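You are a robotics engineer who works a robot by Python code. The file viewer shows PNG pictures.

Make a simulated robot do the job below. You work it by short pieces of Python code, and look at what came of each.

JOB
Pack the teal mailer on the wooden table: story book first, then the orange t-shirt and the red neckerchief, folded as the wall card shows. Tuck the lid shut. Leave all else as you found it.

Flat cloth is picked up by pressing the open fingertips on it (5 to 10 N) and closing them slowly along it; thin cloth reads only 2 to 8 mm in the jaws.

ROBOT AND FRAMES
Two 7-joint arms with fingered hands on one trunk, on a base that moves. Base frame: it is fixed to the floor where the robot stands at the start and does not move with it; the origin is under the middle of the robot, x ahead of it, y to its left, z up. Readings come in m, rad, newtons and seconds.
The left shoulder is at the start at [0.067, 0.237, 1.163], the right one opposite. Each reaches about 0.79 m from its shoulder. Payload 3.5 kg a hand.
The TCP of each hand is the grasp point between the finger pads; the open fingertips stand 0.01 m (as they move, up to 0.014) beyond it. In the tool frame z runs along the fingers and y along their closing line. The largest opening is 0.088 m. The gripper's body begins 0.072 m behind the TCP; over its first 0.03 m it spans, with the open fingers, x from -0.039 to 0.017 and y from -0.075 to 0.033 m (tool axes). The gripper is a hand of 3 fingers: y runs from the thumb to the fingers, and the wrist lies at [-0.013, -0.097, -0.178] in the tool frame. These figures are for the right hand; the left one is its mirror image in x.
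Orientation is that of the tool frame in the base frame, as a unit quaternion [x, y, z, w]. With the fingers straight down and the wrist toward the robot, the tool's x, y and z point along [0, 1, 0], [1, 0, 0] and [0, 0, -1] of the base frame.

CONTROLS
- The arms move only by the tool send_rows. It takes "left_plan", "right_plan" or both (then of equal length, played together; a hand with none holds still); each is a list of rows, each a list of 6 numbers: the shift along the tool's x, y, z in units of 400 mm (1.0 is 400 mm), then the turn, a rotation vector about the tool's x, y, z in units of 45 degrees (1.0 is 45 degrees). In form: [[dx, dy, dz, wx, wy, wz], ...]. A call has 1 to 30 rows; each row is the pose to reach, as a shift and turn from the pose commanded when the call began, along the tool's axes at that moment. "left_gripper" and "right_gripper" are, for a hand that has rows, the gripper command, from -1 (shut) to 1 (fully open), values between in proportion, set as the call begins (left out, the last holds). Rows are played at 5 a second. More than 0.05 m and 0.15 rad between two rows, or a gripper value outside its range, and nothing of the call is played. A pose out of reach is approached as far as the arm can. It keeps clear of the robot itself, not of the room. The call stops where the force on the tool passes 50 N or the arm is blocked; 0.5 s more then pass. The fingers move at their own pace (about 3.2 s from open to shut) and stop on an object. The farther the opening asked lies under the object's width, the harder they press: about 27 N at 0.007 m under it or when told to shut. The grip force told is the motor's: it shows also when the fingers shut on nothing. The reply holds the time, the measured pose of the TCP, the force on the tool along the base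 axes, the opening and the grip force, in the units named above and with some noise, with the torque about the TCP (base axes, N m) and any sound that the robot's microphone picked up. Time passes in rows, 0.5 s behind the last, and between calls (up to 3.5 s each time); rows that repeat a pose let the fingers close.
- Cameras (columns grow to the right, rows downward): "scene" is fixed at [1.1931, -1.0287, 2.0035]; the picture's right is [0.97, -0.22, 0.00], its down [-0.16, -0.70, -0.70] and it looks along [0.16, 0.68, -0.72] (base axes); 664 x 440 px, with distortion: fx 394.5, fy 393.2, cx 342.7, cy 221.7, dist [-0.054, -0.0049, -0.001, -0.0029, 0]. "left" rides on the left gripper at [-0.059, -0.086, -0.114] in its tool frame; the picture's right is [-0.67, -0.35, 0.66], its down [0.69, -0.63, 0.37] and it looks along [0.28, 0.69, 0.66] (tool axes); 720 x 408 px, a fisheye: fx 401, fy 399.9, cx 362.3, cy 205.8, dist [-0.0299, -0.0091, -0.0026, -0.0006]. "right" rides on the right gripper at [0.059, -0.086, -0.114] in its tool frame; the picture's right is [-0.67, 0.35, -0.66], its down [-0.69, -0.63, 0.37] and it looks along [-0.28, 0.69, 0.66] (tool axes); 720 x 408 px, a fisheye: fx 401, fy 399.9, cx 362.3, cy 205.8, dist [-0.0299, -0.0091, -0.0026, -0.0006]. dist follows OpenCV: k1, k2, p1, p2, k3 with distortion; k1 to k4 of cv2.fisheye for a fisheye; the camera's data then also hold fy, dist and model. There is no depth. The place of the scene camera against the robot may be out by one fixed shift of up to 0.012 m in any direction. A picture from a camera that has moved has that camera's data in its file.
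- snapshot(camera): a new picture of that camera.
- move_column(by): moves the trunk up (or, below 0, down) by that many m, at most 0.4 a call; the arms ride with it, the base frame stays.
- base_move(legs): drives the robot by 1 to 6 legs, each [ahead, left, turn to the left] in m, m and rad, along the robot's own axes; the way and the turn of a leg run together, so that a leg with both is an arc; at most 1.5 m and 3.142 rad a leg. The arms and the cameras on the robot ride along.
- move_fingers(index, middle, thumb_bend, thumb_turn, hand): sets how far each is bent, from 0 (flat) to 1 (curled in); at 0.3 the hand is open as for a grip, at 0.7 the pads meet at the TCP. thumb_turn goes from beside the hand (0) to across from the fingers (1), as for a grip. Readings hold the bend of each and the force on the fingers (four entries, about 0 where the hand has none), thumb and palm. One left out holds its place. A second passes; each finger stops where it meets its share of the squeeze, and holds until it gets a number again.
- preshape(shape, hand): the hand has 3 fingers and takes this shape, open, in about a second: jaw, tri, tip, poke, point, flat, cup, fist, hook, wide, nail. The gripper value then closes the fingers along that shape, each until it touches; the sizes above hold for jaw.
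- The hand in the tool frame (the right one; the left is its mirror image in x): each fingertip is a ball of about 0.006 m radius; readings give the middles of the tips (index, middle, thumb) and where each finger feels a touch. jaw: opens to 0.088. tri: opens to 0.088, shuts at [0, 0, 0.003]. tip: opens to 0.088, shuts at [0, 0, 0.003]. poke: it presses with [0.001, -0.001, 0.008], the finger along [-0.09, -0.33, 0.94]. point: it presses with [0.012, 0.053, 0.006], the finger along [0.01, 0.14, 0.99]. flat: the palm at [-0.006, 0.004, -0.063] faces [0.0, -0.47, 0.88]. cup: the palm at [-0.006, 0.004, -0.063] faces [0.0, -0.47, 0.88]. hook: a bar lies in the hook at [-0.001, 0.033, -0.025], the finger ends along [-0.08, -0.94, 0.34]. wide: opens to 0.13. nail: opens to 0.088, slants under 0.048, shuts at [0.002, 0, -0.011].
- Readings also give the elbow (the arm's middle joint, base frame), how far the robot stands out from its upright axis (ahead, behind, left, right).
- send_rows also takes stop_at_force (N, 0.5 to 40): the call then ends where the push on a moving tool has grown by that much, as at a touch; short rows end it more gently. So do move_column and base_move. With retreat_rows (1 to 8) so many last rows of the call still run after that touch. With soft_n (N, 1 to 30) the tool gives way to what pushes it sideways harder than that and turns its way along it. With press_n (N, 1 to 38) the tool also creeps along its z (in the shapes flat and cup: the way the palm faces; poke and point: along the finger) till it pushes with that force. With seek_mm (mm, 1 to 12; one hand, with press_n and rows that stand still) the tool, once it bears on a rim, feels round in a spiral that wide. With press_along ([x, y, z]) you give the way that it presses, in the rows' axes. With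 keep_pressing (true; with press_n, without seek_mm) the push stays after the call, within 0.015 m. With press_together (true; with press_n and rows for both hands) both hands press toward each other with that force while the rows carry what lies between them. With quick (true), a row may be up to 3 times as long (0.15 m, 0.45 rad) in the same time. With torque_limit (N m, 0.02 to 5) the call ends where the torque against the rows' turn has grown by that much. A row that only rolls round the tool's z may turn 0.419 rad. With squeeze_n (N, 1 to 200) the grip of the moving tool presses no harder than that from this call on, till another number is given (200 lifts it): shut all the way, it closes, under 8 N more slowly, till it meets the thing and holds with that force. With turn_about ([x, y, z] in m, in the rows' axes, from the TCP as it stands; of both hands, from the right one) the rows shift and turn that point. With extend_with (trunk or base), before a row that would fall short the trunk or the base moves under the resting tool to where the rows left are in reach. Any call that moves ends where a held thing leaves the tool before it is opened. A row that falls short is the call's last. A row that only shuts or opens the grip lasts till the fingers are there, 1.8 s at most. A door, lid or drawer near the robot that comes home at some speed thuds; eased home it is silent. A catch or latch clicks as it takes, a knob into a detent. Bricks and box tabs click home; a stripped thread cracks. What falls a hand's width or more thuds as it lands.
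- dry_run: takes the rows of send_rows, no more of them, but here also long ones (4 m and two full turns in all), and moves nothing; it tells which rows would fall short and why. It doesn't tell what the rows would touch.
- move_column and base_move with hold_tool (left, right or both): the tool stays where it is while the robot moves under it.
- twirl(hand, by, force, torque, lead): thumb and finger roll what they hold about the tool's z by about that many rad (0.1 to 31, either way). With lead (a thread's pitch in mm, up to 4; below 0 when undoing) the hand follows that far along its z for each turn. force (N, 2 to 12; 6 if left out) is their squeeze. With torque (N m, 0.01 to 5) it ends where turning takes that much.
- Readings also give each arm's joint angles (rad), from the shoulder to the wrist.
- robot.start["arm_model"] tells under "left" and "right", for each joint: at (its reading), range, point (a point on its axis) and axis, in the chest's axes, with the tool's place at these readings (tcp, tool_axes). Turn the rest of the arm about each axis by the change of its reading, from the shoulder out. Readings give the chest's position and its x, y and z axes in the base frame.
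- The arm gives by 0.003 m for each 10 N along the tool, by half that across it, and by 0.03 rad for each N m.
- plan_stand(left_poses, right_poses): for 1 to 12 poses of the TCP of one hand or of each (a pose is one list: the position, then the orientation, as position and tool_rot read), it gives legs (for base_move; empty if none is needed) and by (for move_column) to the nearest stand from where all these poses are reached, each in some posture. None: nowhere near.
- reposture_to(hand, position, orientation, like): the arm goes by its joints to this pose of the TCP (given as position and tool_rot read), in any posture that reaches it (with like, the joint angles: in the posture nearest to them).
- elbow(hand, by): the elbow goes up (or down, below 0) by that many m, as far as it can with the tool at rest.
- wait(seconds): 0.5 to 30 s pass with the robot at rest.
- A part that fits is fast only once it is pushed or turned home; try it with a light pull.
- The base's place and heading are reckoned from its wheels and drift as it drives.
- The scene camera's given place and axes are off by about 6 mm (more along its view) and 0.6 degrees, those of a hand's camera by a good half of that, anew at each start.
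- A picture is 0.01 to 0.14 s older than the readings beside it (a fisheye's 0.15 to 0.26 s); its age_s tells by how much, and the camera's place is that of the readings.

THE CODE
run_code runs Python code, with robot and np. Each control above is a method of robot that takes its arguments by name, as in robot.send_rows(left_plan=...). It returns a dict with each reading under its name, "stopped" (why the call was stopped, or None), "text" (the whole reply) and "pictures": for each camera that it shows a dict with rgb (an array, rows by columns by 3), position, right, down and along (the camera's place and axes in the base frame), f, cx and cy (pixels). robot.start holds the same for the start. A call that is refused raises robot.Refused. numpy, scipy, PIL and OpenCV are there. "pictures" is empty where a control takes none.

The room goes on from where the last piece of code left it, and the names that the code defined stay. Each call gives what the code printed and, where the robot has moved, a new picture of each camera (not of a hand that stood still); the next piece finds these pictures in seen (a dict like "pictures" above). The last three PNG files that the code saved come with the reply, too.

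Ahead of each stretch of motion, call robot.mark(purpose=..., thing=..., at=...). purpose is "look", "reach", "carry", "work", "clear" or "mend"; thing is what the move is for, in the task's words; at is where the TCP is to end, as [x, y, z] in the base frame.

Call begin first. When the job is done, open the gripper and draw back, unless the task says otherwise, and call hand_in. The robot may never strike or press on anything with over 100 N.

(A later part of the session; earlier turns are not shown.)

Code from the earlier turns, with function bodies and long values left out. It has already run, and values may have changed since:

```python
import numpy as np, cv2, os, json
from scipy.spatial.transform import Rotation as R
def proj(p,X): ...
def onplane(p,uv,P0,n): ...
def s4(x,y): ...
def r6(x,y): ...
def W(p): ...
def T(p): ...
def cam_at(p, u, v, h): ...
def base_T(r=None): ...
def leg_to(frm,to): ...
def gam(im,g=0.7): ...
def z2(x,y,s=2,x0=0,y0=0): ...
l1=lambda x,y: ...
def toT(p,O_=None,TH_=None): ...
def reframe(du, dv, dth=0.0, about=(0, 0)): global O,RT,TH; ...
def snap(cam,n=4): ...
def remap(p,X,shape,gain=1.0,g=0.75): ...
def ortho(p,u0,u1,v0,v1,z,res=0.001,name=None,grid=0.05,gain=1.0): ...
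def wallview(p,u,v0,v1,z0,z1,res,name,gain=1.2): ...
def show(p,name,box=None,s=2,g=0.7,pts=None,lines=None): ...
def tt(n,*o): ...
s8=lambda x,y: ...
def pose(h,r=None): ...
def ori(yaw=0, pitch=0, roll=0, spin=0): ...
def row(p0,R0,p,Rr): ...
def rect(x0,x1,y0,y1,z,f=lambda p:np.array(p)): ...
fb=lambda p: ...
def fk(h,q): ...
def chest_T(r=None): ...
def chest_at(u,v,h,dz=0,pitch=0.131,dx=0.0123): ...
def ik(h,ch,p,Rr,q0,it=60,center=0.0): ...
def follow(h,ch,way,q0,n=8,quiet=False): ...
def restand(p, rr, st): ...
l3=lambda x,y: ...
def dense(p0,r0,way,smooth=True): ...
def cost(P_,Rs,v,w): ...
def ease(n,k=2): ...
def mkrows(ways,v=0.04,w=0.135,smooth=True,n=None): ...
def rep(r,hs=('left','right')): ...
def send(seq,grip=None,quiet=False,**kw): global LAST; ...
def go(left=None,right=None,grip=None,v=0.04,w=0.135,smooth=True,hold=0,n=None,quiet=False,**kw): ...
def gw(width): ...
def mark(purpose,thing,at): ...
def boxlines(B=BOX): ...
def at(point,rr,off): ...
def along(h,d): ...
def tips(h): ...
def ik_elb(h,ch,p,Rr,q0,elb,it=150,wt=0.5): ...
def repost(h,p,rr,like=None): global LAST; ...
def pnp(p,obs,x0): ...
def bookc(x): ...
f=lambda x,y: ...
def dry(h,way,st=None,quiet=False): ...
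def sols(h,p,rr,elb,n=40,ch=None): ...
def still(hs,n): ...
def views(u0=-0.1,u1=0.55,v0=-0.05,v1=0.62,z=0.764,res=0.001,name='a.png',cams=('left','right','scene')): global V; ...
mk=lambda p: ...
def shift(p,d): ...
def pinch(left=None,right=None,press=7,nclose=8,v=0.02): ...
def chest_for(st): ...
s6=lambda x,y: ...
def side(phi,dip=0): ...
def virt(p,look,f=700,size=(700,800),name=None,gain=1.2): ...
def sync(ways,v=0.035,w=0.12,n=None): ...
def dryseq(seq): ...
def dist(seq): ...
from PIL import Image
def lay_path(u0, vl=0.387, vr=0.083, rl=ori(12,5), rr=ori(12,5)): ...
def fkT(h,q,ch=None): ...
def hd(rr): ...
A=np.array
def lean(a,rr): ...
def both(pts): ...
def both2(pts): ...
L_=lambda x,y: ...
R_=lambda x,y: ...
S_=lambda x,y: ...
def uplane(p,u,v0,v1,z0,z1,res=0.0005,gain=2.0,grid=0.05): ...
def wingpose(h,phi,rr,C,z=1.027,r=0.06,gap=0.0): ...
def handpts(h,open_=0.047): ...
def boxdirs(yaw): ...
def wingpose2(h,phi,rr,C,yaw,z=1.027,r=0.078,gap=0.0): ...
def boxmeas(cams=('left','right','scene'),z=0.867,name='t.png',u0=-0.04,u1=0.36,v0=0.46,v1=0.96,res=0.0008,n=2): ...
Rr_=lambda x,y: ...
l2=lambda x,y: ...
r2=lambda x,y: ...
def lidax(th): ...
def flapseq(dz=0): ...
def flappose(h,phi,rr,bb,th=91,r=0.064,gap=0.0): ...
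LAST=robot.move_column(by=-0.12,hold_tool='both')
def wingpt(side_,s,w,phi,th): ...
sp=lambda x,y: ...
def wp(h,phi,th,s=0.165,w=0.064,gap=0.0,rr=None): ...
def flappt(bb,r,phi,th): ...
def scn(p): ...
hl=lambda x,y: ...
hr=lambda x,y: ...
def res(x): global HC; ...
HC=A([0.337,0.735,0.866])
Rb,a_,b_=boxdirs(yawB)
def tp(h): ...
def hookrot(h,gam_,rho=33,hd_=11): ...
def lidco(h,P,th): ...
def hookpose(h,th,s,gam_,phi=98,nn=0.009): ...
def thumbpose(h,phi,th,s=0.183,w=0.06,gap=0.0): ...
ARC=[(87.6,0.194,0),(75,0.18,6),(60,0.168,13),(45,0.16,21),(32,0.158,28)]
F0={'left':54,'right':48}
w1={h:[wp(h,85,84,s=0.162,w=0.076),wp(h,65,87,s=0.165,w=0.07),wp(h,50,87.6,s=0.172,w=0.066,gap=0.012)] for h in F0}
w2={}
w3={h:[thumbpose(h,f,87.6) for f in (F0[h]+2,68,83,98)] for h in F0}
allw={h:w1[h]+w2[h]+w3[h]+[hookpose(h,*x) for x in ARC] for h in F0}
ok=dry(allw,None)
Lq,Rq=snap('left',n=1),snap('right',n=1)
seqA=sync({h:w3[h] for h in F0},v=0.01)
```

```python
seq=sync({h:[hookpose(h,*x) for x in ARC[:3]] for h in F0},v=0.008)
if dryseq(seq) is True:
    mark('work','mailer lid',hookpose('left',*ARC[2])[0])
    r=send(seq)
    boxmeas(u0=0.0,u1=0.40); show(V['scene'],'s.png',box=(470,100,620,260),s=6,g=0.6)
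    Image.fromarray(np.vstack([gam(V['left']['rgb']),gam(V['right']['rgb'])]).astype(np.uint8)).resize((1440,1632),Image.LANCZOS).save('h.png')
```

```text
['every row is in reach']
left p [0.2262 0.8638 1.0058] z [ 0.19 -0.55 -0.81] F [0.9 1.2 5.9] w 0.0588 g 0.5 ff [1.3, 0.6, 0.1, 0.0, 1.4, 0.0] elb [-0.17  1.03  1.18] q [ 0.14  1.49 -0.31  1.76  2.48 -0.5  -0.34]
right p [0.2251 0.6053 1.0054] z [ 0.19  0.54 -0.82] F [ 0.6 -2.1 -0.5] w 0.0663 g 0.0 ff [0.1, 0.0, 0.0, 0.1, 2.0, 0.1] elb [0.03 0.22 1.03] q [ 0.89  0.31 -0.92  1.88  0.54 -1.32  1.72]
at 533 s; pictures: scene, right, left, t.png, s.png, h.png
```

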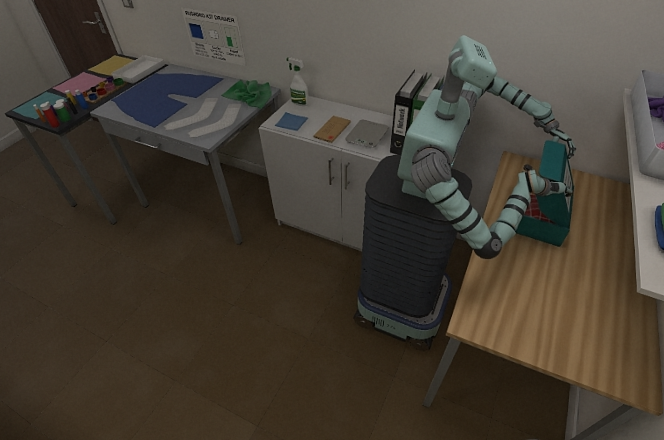

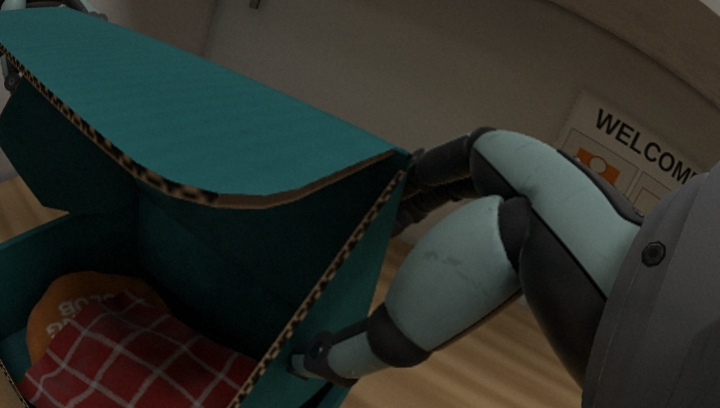

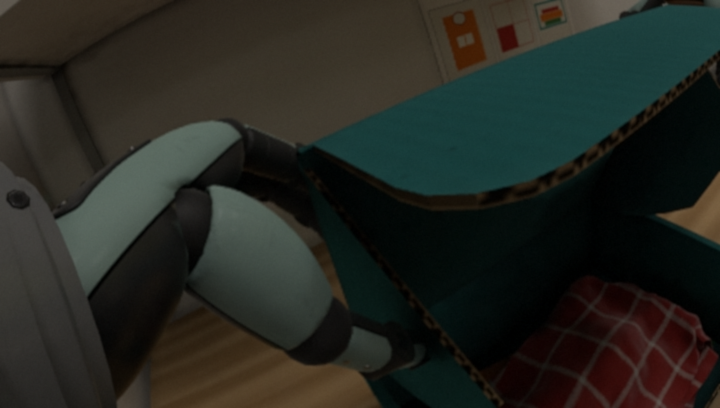

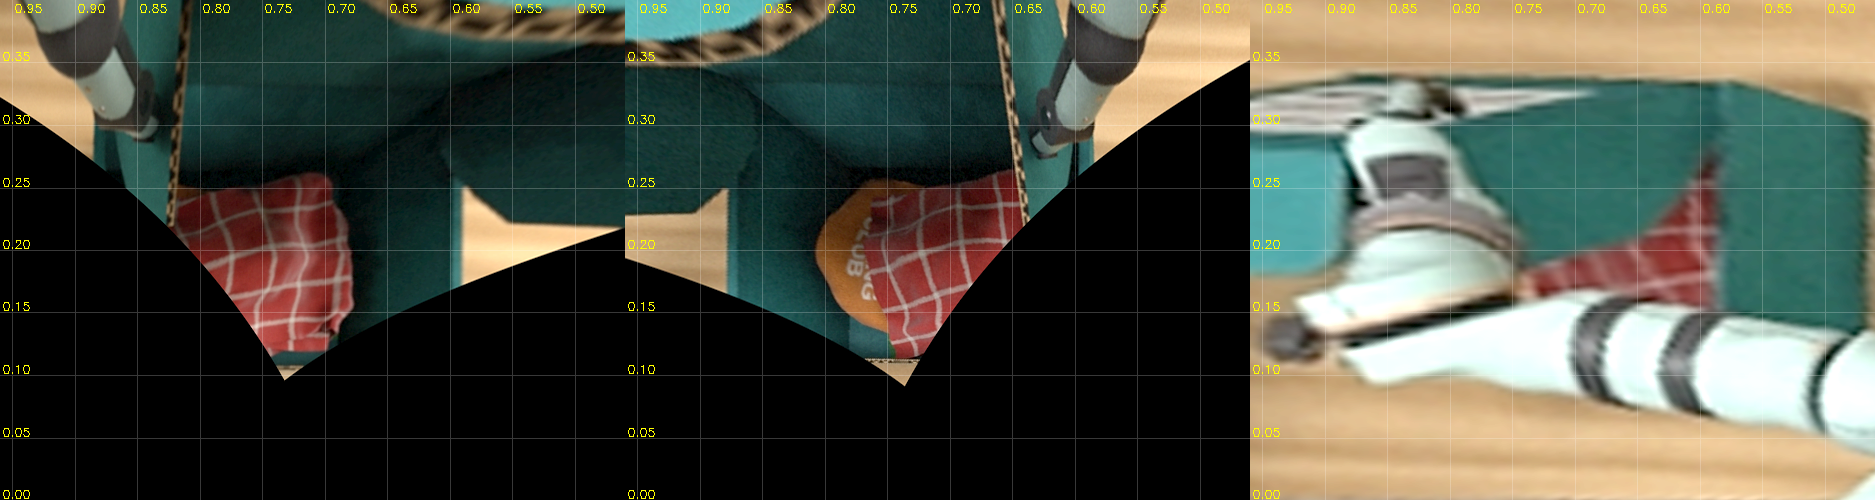

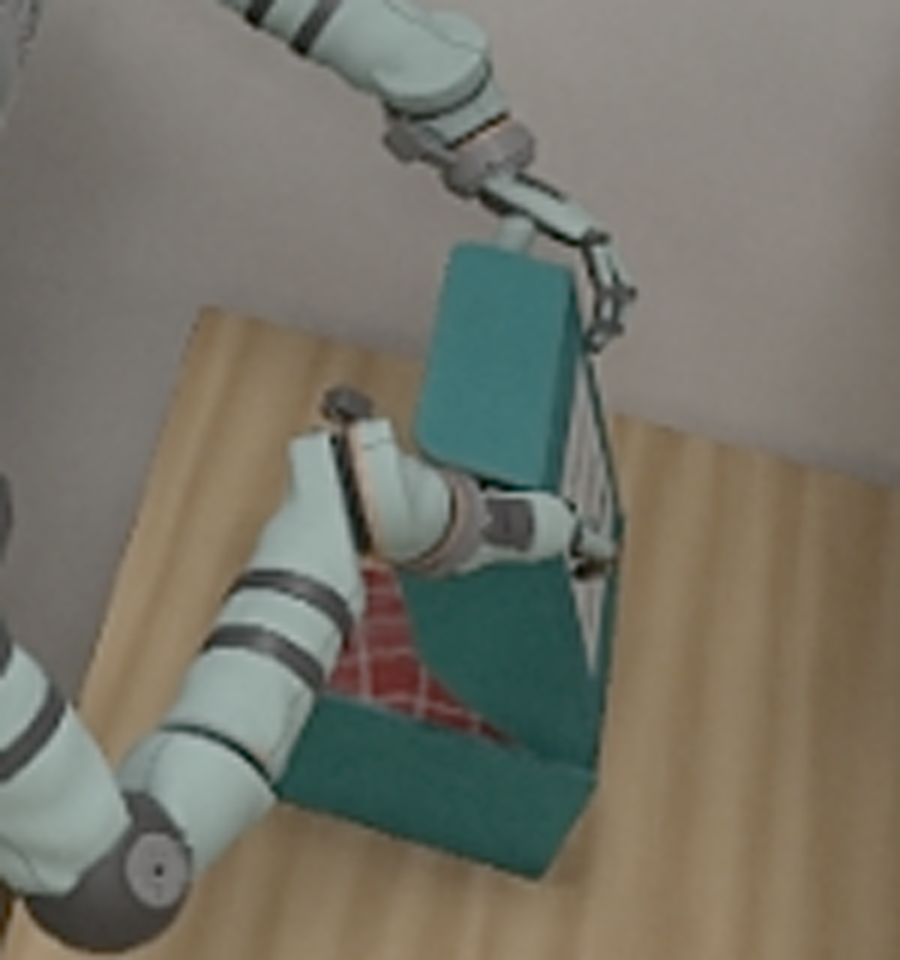

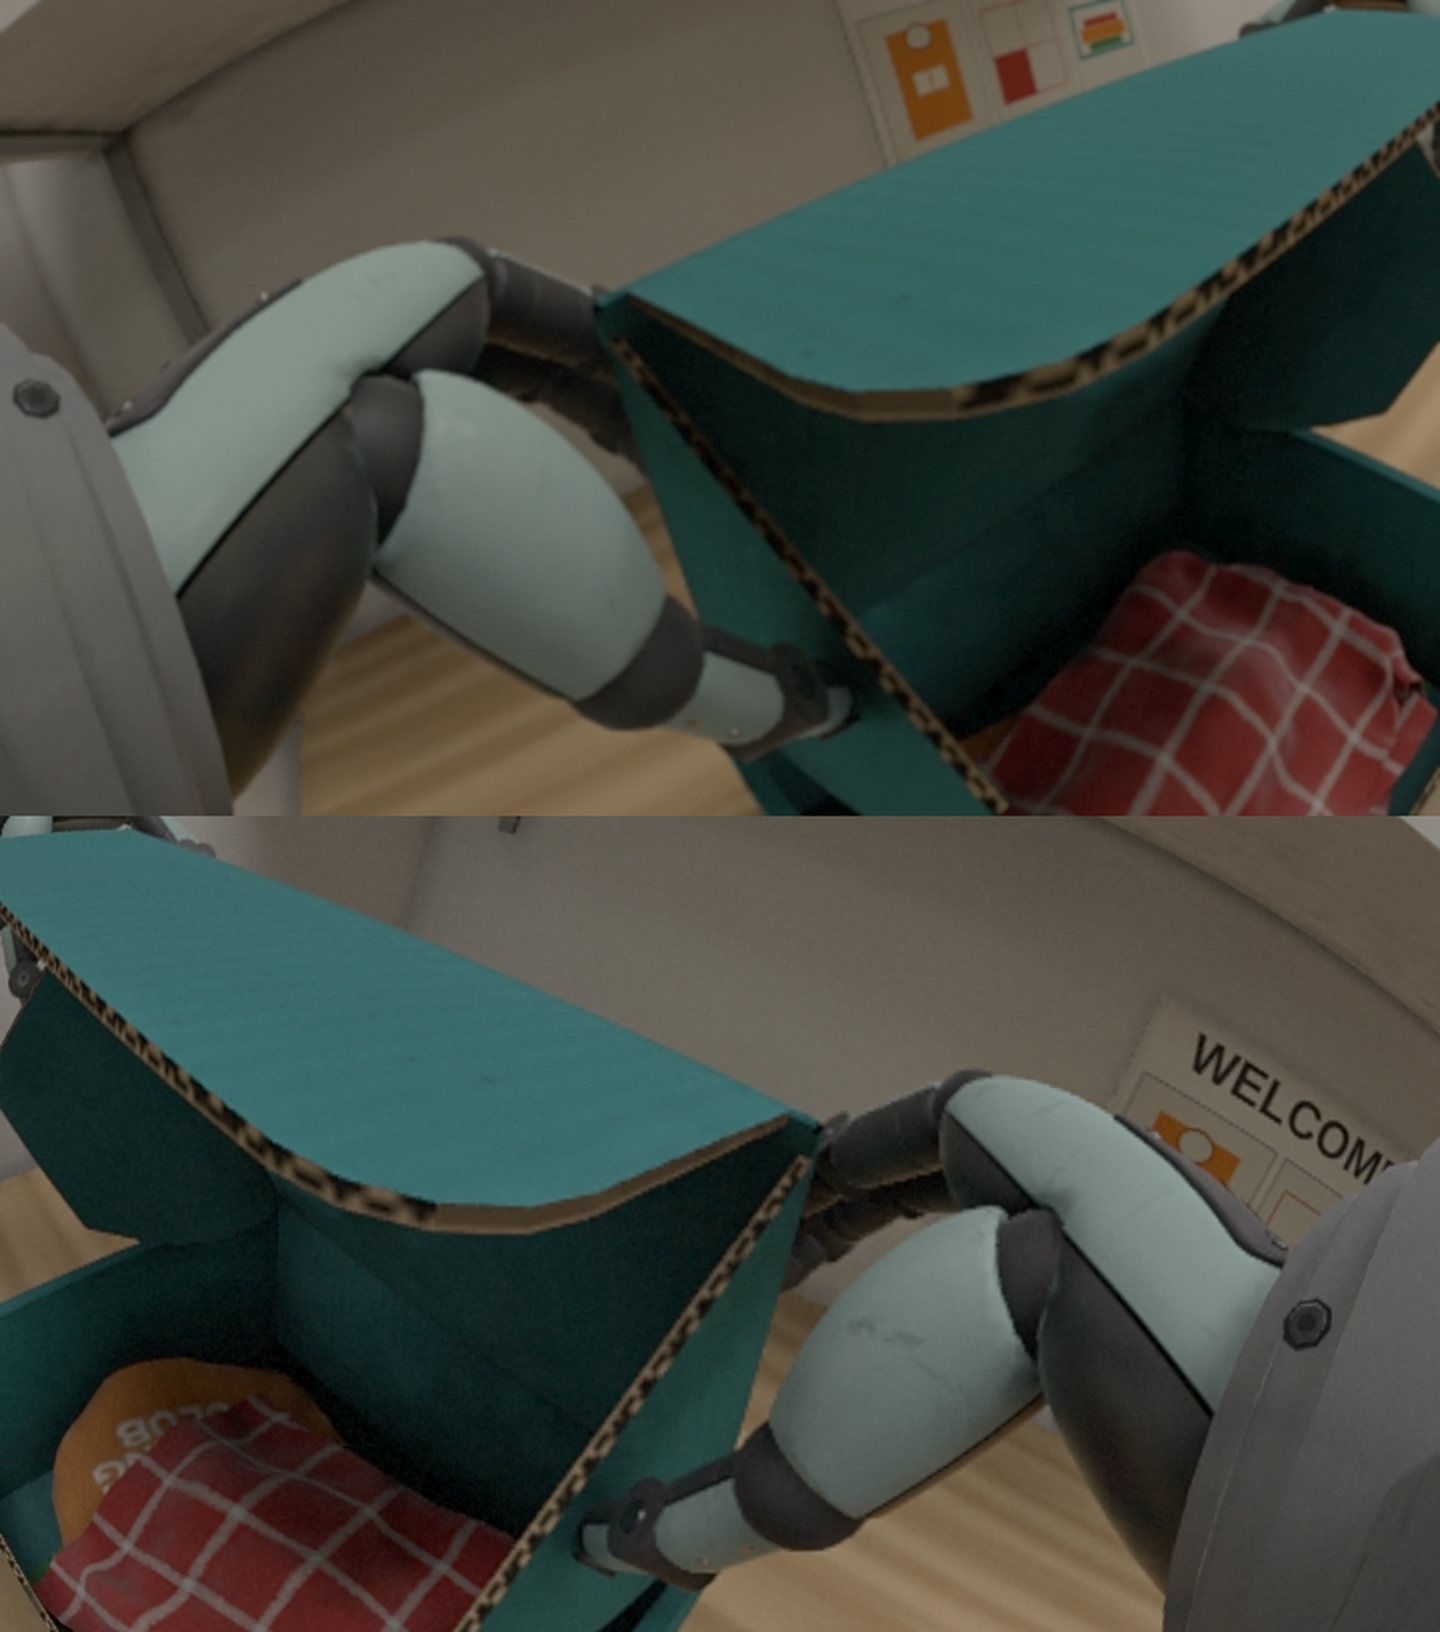

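```python
def toppose(h,th,s,bb,rr,key='i',nn=0.009):
    d,n=lidax(th); return (HC+s*d+bb*b_+nn*n-rr.apply(tp(h)[key]),rr)
OLt=R.from_euler('x',-15,degrees=True)*ori(-25,-5)
restL=[hookpose('left',46,0.153,13),hookpose('left',33,0.142,13),toppose('left',25,0.13,0.112,OLt),toppose('left',15,0.13,0.112,OLt),toppose('left',0,0.13,0.112,OLt)]
print([{k:lidco('left',p+rr.apply(v),th).round(3).tolist() for k,v in tp('left').items()} for (p,rr),th in zip(restL,(46,33,25,15,0))])
ch=chest_T()
for dz in (0,0.08):
    print(dz); follow('left',(ch[0]+A([0,0,dz]),ch[1]),[pose('left')]+restL,A(LAST['left_joint angles']))
```

```text
[{'i': [0.153, 0.009, 0.018], 'm': [0.146, 0.009, 0.007], 't': [0.184, -0.061, 0.001]}, {'i': [0.142, 0.009, 0.017], 'm': [0.135, 0.007, 0.005], 't': [0.188, -0.052, -0.0]}, {'i': [0.13, 0.009, 0.024], 'm': [0.123, 0.01, 0.011], 't': [0.191, -0.021, -0.015]}, {'i': [0.13, 0.009, 0.024], 'm': [0.123, 0.009, 0.011], 't': [0.195, -0.01, -0.015]}, {'i': [0.13, 0.009, 0.024], 'm': [0.123, 0.007, 0.011], 't': [0.198, 0.007, -0.015]}]
0
[0.226 0.864 1.006] q [ 0.16  1.48 -0.33  1.75  2.47 -0.5  -0.33] err 0.000 elb [-0.17  1.03  1.18] wr [0.1  0.99 1.11]
[0.202 0.865 0.971] q [ 0.03  1.43 -0.26  1.77  2.47 -0.48 -0.44] err 0.000 elb [-0.19  1.03  1.16] wr [0.08 0.99 1.08]
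[0.188 0.866 0.94 ] q [-0.04  1.36 -0.24  1.76  2.46 -0.48 -0.52] err 0.000 elb [-0.2   1.02  1.14] wr [0.07 0.99 1.05]
[0.191 0.869 0.931] q [ 0.44  1.52 -0.69  1.75  2.1  -0.72 -0.12] err 0.000 elb [-0.14  1.02  1.19] wr [0.12 0.96 1.1 ]
[0.181 0.869 0.911] q [ 0.39  1.5  -0.7   1.75  2.08 -0.67 -0.16] err 0.000 elb [-0.14  1.03  1.19] wr [0.11 0.96 1.08]
[0.175 0.869 0.877] q [ 0.35  1.45 -0.72  1.72  2.04 -0.62 -0.21] err 0.000 elb [-0.15  1.02  1.17] wr [0.11 0.96 1.04]
0.08
[0.226 0.864 1.006] q [ 0.16  1.28 -0.38  1.62  2.41 -0.52 -0.48] err 0.000 elb [-0.17  1.01  1.2 ] wr [0.1  0.99 1.11]
[0.202 0.865 0.971] q [ 0.06  1.21 -0.33  1.62  2.41 -0.53 -0.58] err 0.000 elb [-0.19  1.01  1.18] wr [0.08 0.99 1.08]
[0.188 0.866 0.94 ] q [ 0.01  1.13 -0.3   1.57  2.42 -0.56 -0.67] err 0.000 elb [-0.2   1.    1.15] wr [0.07 0.99 1.05]
[0.191 0.869 0.931] q [ 0.41  1.35 -0.77  1.61  2.04 -0.64 -0.26] err 0.000 elb [-0.13  1.01  1.22] wr [0.12 0.96 1.1 ]
[0.181 0.869 0.911] q [ 0.37  1.32 -0.77  1.59  2.02 -0.6  -0.31] err 0.000 elb [-0.14  1.01  1.21] wr [0.11 0.96 1.08]
[0.175 0.869 0.877] q [ 0.33  1.25 -0.77  1.52  2.02 -0.58 -0.39] err 0.000 elb [-0.14  1.01  1.19] wr [0.11 0.96 1.04]
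at 533 s; pictures: none, as the robot has not moved
```

```python
ways={'left':[hookpose('left',47,0.152,12,phi=97),hookpose('left',35,0.141,11,phi=96)],'right':[hookpose('right',47,0.155,14,phi=97),hookpose('right',35,0.145,14,phi=96)]}
seq=sync(ways,v=0.009)
if dryseq(seq) is True:
    mark('work','mailer lid',ways['left'][-1][0])
    r=send(seq)
    boxmeas(u0=0.0,u1=0.40); show(V['scene'],'s.png',box=(470,120,620,260),s=6,g=0.6)
    print(tips('left'),tips('right'))
```

```text
['every row is in reach']
left p [0.1907 0.8682 0.9451] z [ 0.17 -0.54 -0.82] F [-0.8  1.4  5.4] w 0.0621 g 0.8 ff [1.0, 3.6, 0.0, 0.0, 1.7, 0.1] elb [-0.2   1.02  1.15] q [-0.03  1.38 -0.24  1.76  2.46 -0.51 -0.47]
right p [0.1879 0.6023 0.9444] z [ 0.2   0.55 -0.81] F [ 2.3 -2.9 -0.5] w 0.0663 g 0.0 ff [0.0, 0.0, 0.1, 0.1, 1.9, 0.0] elb [-0.01  0.21  0.99] q [ 0.73  0.32 -1.03  1.91  0.31 -1.23  1.76]
[[0.2215 0.8565 0.9544]
 [0.227  0.8668 0.9495]
 [0.1559 0.875  0.9306]] [[0.2223 0.6147 0.9563]
 [0.2282 0.6031 0.9501]
 [0.1518 0.5957 0.9283]]
at 536 s; pictures: scene, right, left, t.png, s.png
```

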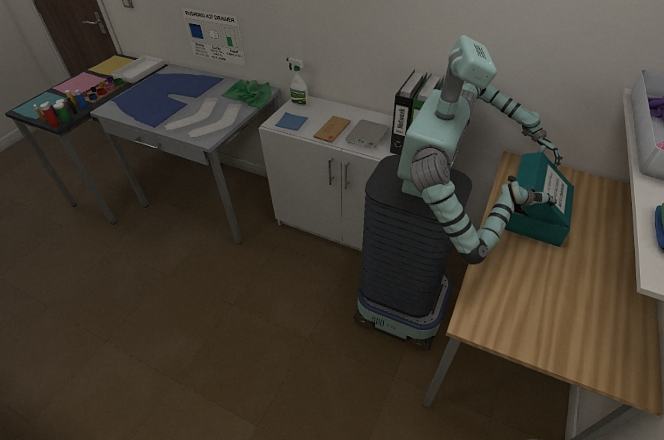

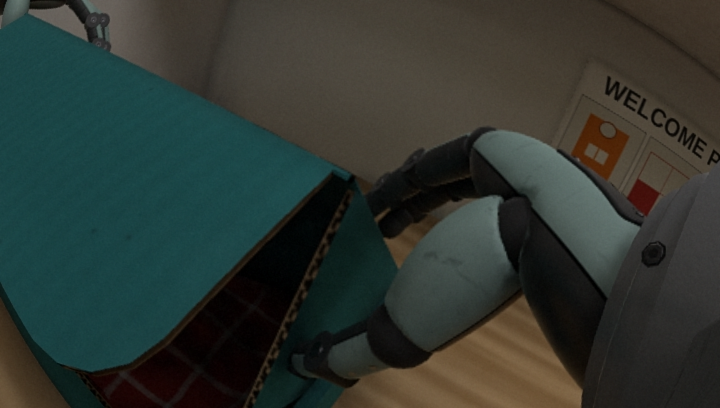

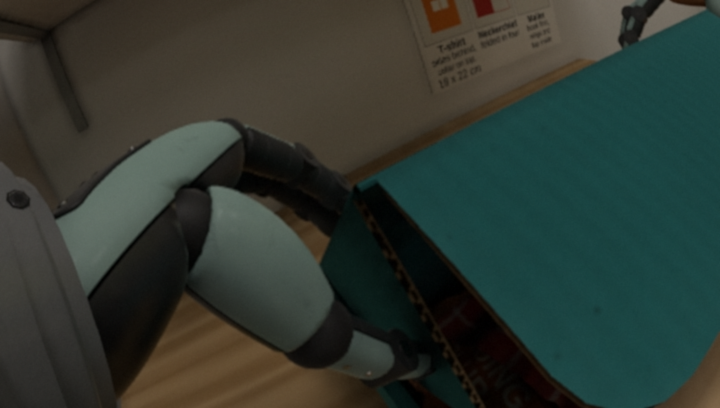

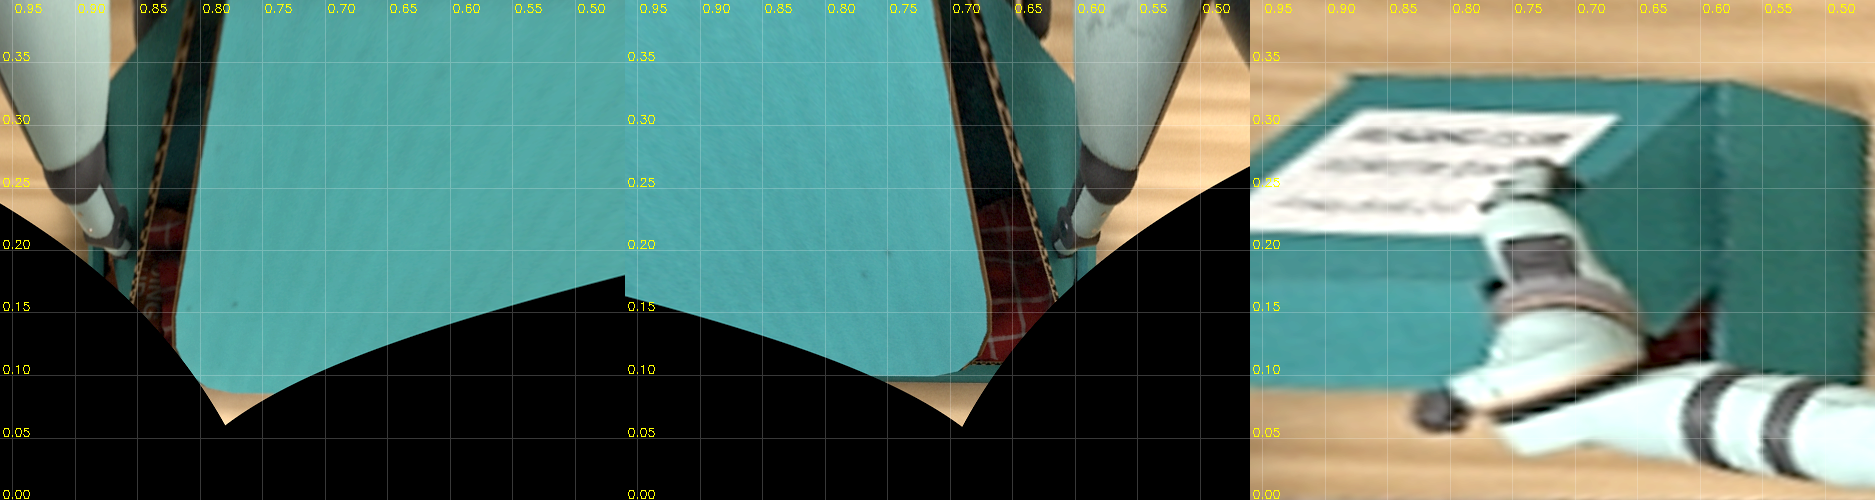

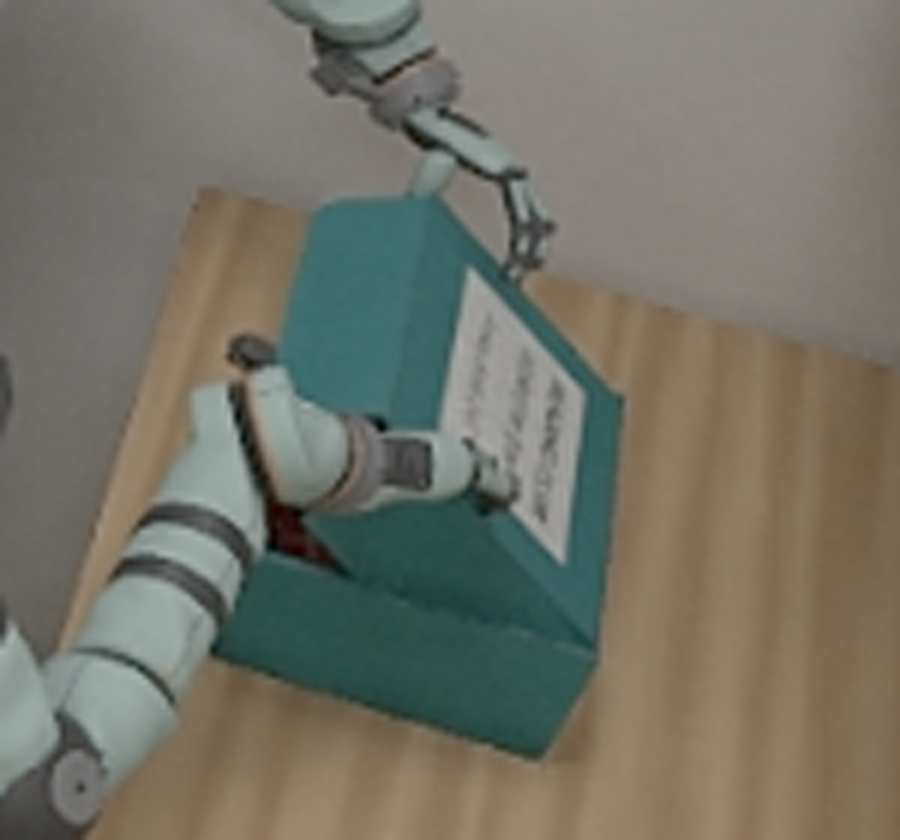

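```python
LL=0.223
def fpose(phi,th,ln,r=0.055,bb=0.02,gap=0.0):
    rr=lean(ln,ori(82,0)); d,n=lidax(th); f=np.radians(phi); e=np.cos(f)*d-np.sin(f)*n; m=np.sin(f)*d+np.cos(f)*n
    return (HC+LL*d+bb*b_+r*e+(0.008+gap)*m-rr.apply(tp('right')['m']),rr)
TL=lambda th,s=0.135: toppose('left',th,s,0.103,OLt,nn=0.008)
pr,orr=pose('right'); pF,oF=fpose(56,34,16,gap=0.014)
wr=[(pr+A([0,-0.022,0.022]),orr),(A([0.145,0.585,1.005]),R.from_euler('x',15,degrees=True)*ori(40,6)),(A([0.10,0.65,1.02]),lean(12,ori(70,0))),(pF+A([0,-0.012,0.012]),oF),(pF,oF)]
pl,ol=pose('left'); pT,oT=TL(35,0.138)
from scipy.spatial.transform import Slerp
sl=Slerp([0,1],R.concatenate([ol,oT])); i0=pl+ol.apply(tp('left')['i']); i1=pT+oT.apply(tp('left')['i'])
wl=[(i0+(i1-i0)*t-sl(t).apply(tp('left')['i']),sl(t)) for t in (0.15,0.45,0.75,0.95,1.0)]
FP=[(32,75,17),(29,92,19),(26,106,21),(24.5,111,22)]; FP2=[(20,110,22),(17,108,22)]
full={'left':wl+[TL(t) for t,_,_ in FP+FP2],'right':wr+[fpose(f,t,l) for t,f,l in FP+FP2]}
print([p.round(3) for p,_ in full['right']])
ok=dry(full,None)
seq=sync({'left':wl,'right':wr},v=0.02,w=0.11)
if ok and dryseq(seq) is True:
    mark('reach','mailer front flap',pF)
    r=send(seq)
    V['scene']=snap('scene',n=2); show(V['scene'],'s.png',box=(470,120,620,260),s=6,g=0.6)
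    print(tips('left'),tips('right'))
```

```text
[array([0.188, 0.58 , 0.966]), array([0.145, 0.585, 1.005]), array([0.1 , 0.65, 1.02]), array([0.078, 0.705, 1.002]), array([0.078, 0.717, 0.99 ]), array([0.087, 0.717, 0.952]), array([0.095, 0.717, 0.927]), array([0.104, 0.717, 0.909]), array([0.108, 0.717, 0.902]), array([0.105, 0.717, 0.885]), array([0.102, 0.717, 0.874])]
['every row is in reach']
['every row is in reach']
left p [0.1965 0.8605 0.9523] z [-0.09 -0.23 -0.97] F [-1.  -1.2  1.9] w 0.0603 g 0.1 ff [1.3, 0.1, 0.0, 0.1, 0.8, 0.0] elb [-0.14  1.02  1.2 ] q [ 0.46  1.54 -0.65  1.8   2.08 -0.77 -0.  ]
right p [0.0787 0.718  0.9905] z [ 0.27 -0.   -0.96] F [ 0.2 -1.9  1.7] w 0.0693 g 0.1 ff [0.0, 0.1, 0.0, 0.0, 0.0, 0.0] elb [0.08 0.34 1.14] q [ 1.42  0.07 -1.26  1.7   1.15 -1.36  0.83]
[[0.2242 0.8415 0.9506]
 [0.2309 0.8532 0.9468]
 [0.1619 0.8753 0.948 ]] [[0.0804 0.7562 0.9867]
 [0.0943 0.7556 0.9906]
 [0.0738 0.6783 0.9867]]
at 539 s; pictures: scene, right, left, s.png
```

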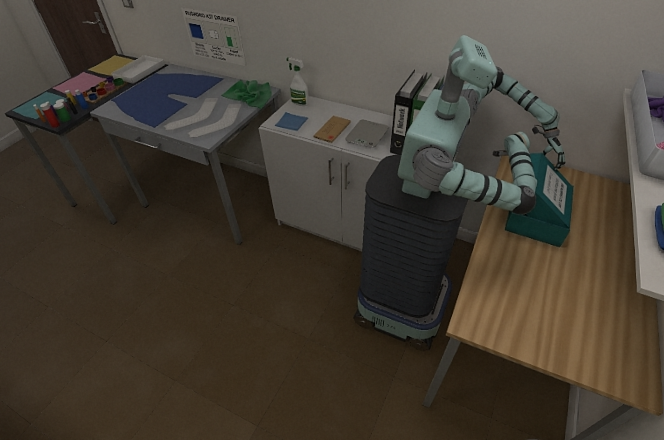

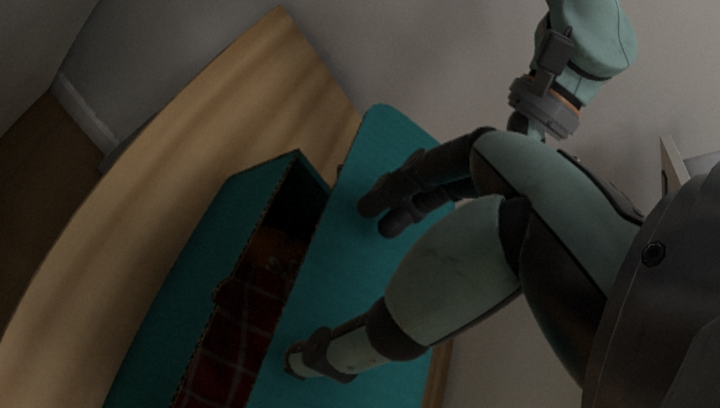

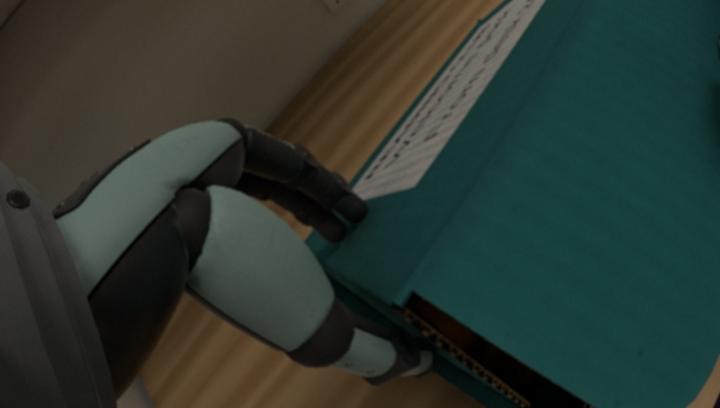

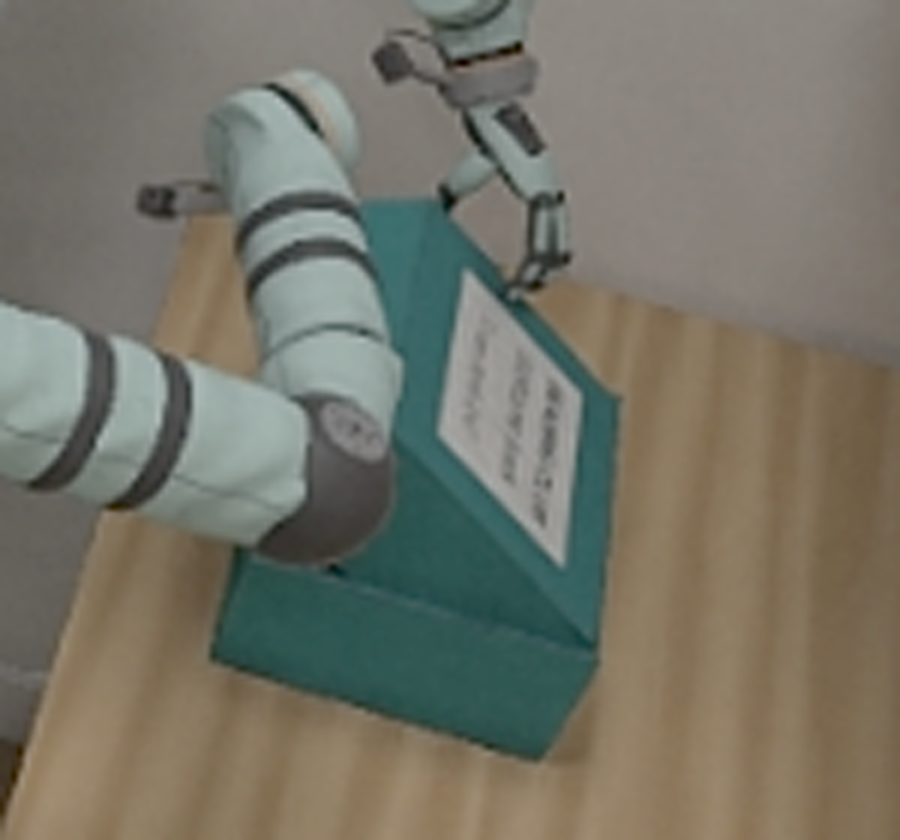

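```python
print(HC,a_,b_,OLt.as_matrix() if hasattr(OLt,'as_matrix') else OLt)
```

```text
[0.337 0.735 0.866] [1. 0. 0.] [0. 1. 0.] [[ 0.4226  0.9029 -0.079 ]
 [ 0.8754 -0.4292 -0.2223]
 [-0.2346  0.0248 -0.9718]]
at 539 s; pictures: none, as the robot has not moved
```

```python
for c in ['scene','left','right']: V[c]=snap(c,4)
th=35
d,n=lidax(th)
L=[(HC-0.1355*b_,HC-0.1355*b_+LL*d),(HC+0.1355*b_,HC+0.1355*b_+LL*d),(HC-0.1355*b_+LL*d,HC+0.1355*b_+LL*d),(flappt(-0.12,0.095,56,th),flappt(0.12,0.095,56,th))]
show(V['scene'],'s.png',box=(470,120,620,260),s=6,g=0.6,lines=L)
show(V['left'],'l.png',s=1.6,g=0.6,lines=L)
show(V['right'],'r.png',s=1.6,g=0.6,lines=L)
rep(LAST)
```

```text
left p [0.1965 0.8605 0.9523] z [-0.09 -0.23 -0.97] F [-1.  -1.2  1.9] w 0.0603 g 0.1 ff [1.3, 0.1, 0.0, 0.1, 0.8, 0.0] elb [-0.14  1.02  1.2 ] q [ 0.46  1.54 -0.65  1.8   2.08 -0.77 -0.  ]
right p [0.0787 0.718  0.9905] z [ 0.27 -0.   -0.96] F [ 0.2 -1.9  1.7] w 0.0693 g 0.1 ff [0.0, 0.1, 0.0, 0.0, 0.0, 0.0] elb [0.08 0.34 1.14] q [ 1.42  0.07 -1.26  1.7   1.15 -1.36  0.83]
at 539 s; pictures: s.png, l.png, r.png
```

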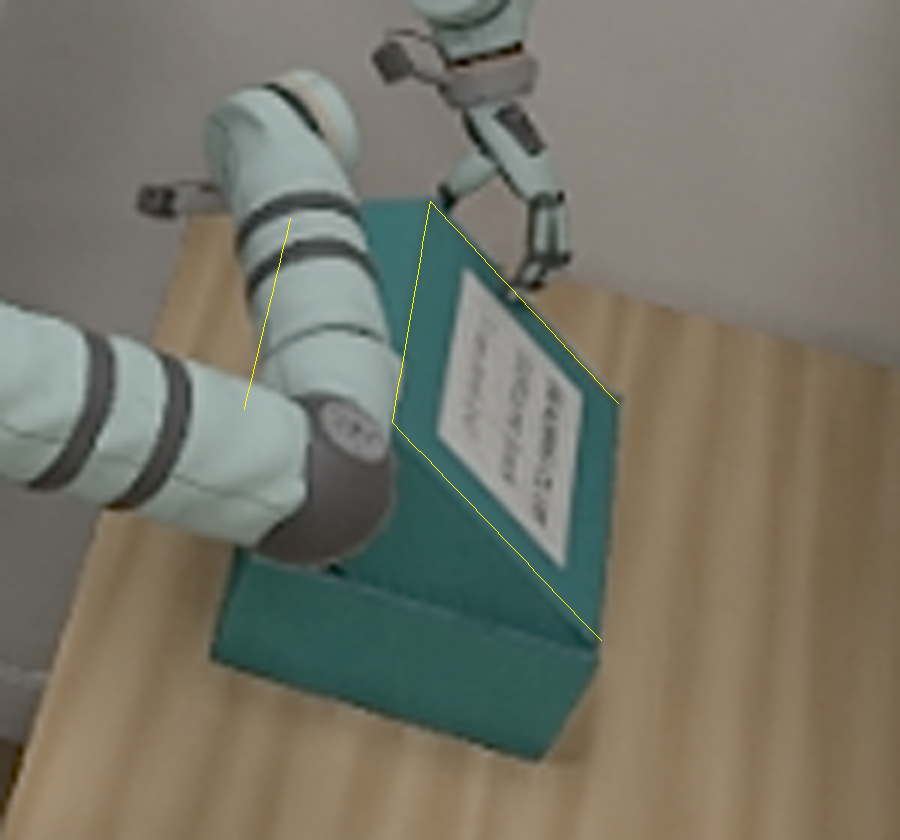

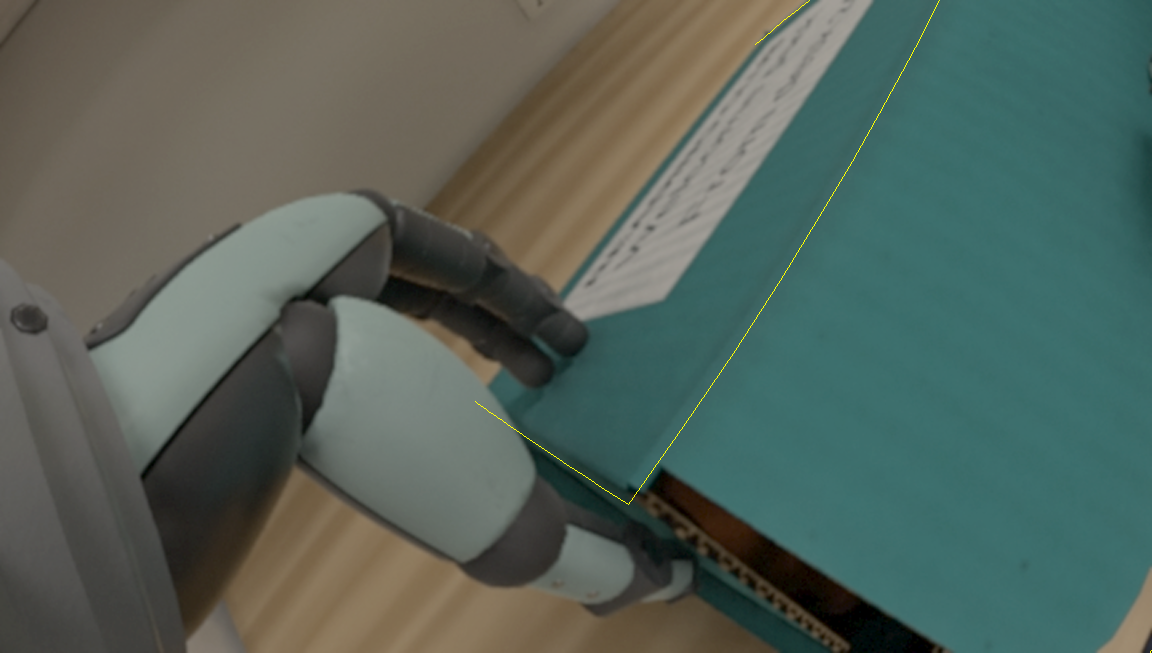

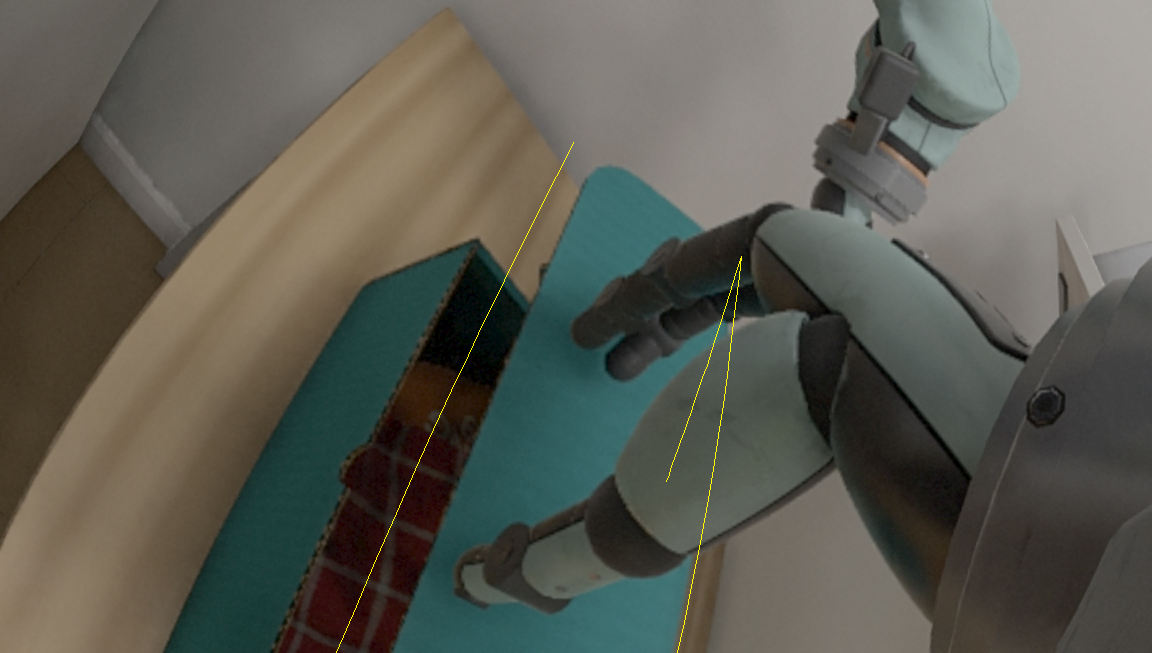

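```python
OL2=R.from_euler('z',-4,degrees=True)*OLt
def tpw(h,w):
    s=1 if h=='right' else -1
    return A([s*0.005,0.0385+(w-0.066)/2,0.0045])
pl,rl=pose('left'); tipL=pl+rl.apply(tp('left')['i']); d,n=lidax(35); print('left idx model',(tipL-HC)@d,(tipL-HC)@n,(tipL-HC)@b_, tips('left'))
TL2=lambda th,s=0.135: toppose('left',th,s,0.103,OL2,nn=0.008)
FP=[(32,75,17),(29,92,19),(26,106,21),(24.5,111,22)]
FP2=[(20,110,22),(17,108,22)]
allp=FP+FP2
seq=sync({'left':[TL2(t) for t,_,_ in allp],'right':[fpose(f,t,l) for t,f,l in allp]},v=0.008)
print(len(seq['left']),dryseq(seq))
for t,f,l in allp:
    p,rr=fpose(f,t,l); o=tp('right'); print(t,f,p.round(3),[ (p+rr.apply(o[k])).round(3) for k in 'imt'], 'flap tip',flappt(0,0.078,f,t).round(3), 'L',TL2(t)[0].round(3))
```

```text
left idx model 0.1365507946520956 0.006521788216189112 0.10381431184412426 [[0.2242 0.8415 0.9506]
 [0.2309 0.8532 0.9468]
 [0.1619 0.8753 0.948 ]]
['every row is in reach']
18 True
32 75 [0.087 0.717 0.952] [array([0.089, 0.756, 0.947]), array([0.102, 0.755, 0.953]), array([0.083, 0.678, 0.947])] flap tip [0.091 0.735 0.931] L [0.196 0.862 0.947]
29 92 [0.095 0.717 0.927] [array([0.097, 0.756, 0.923]), array([0.11 , 0.755, 0.929]), array([0.091, 0.678, 0.923])] flap tip [0.107 0.735 0.905] L [0.192 0.862 0.941]
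26 106 [0.104 0.717 0.909] [array([0.106, 0.756, 0.905]), array([0.119, 0.755, 0.911]), array([0.1  , 0.678, 0.904])] flap tip [0.123 0.735 0.887] L [0.188 0.862 0.935]
24.5 111 [0.108 0.717 0.902] [array([0.11 , 0.756, 0.898]), array([0.123, 0.755, 0.904]), array([0.104, 0.678, 0.897])] flap tip [0.129 0.735 0.881] L [0.187 0.862 0.932]
20 110 [0.105 0.717 0.885] [array([0.107, 0.756, 0.881]), array([0.119, 0.755, 0.887]), array([0.101, 0.678, 0.88 ])] flap tip [0.127 0.735 0.864] L [0.182 0.862 0.922]
17 108 [0.102 0.717 0.874] [array([0.104, 0.756, 0.87 ]), array([0.117, 0.755, 0.876]), array([0.098, 0.678, 0.869])] flap tip [0.125 0.735 0.853] L [0.18  0.862 0.915]
at 539 s; pictures: scene
```

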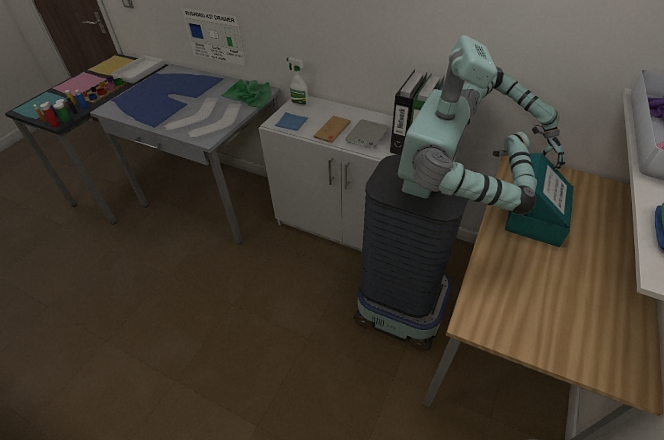

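```python
P1=[(32,75,17),(29,92,19),(27,102,20.5)]
seq=sync({'left':[TL2(t) for t,_,_ in P1],'right':[fpose(f,t,l) for t,f,l in P1]},v=0.008)
if dryseq(seq) is True:
    mark('work','mailer front flap',seq['right'][-1][0]); r=send(seq)
for c in ['scene','left','right']: V[c]=snap(c,3)
def lines(th,ph,fl=0.078):
    d,n=lidax(th); F0=HC-0.227*a_
    return [(HC-0.1355*b_,HC-0.1355*b_+LL*d),(HC+0.1355*b_,HC+0.1355*b_+LL*d),(HC-0.1355*b_+LL*d,HC+0.1355*b_+LL*d),(flappt(-0.12,fl,ph,th),flappt(0.12,fl,ph,th)),(F0-0.138*b_,F0+0.138*b_)]
L=lines(27,102)
show(V['scene'],'s.png',box=(470,120,620,260),s=6,g=0.6,lines=L)
show(V['left'],'l.png',s=1.6,g=0.6,lines=L)
show(V['right'],'r.png',s=1.6,g=0.6,lines=L)
```

```text
['every row is in reach']
left p [0.1894 0.8612 0.9367] z [-0.1  -0.22 -0.97] F [-1.  -0.2  0.8] w 0.069 g 0.0 ff [0.1, 0.0, 0.0, 0.0, 0.1, 0.0] elb [-0.14  1.02  1.19] q [ 0.42  1.51 -0.63  1.76  2.14 -0.8  -0.15]
right p [0.1013 0.7176 0.9152] z [ 0.36  0.01 -0.93] F [-3.1 -0.4  4. ] w 0.0693 g 0.0 ff [0.1, 2.9, 0.1, 0.1, 0.0, 0.0] elb [0.07 0.33 1.1 ] q [ 1.28  0.04 -1.39  1.58  0.88 -1.19  0.73]
at 542 s; pictures: scene, right, left, s.png, l.png, r.png
```

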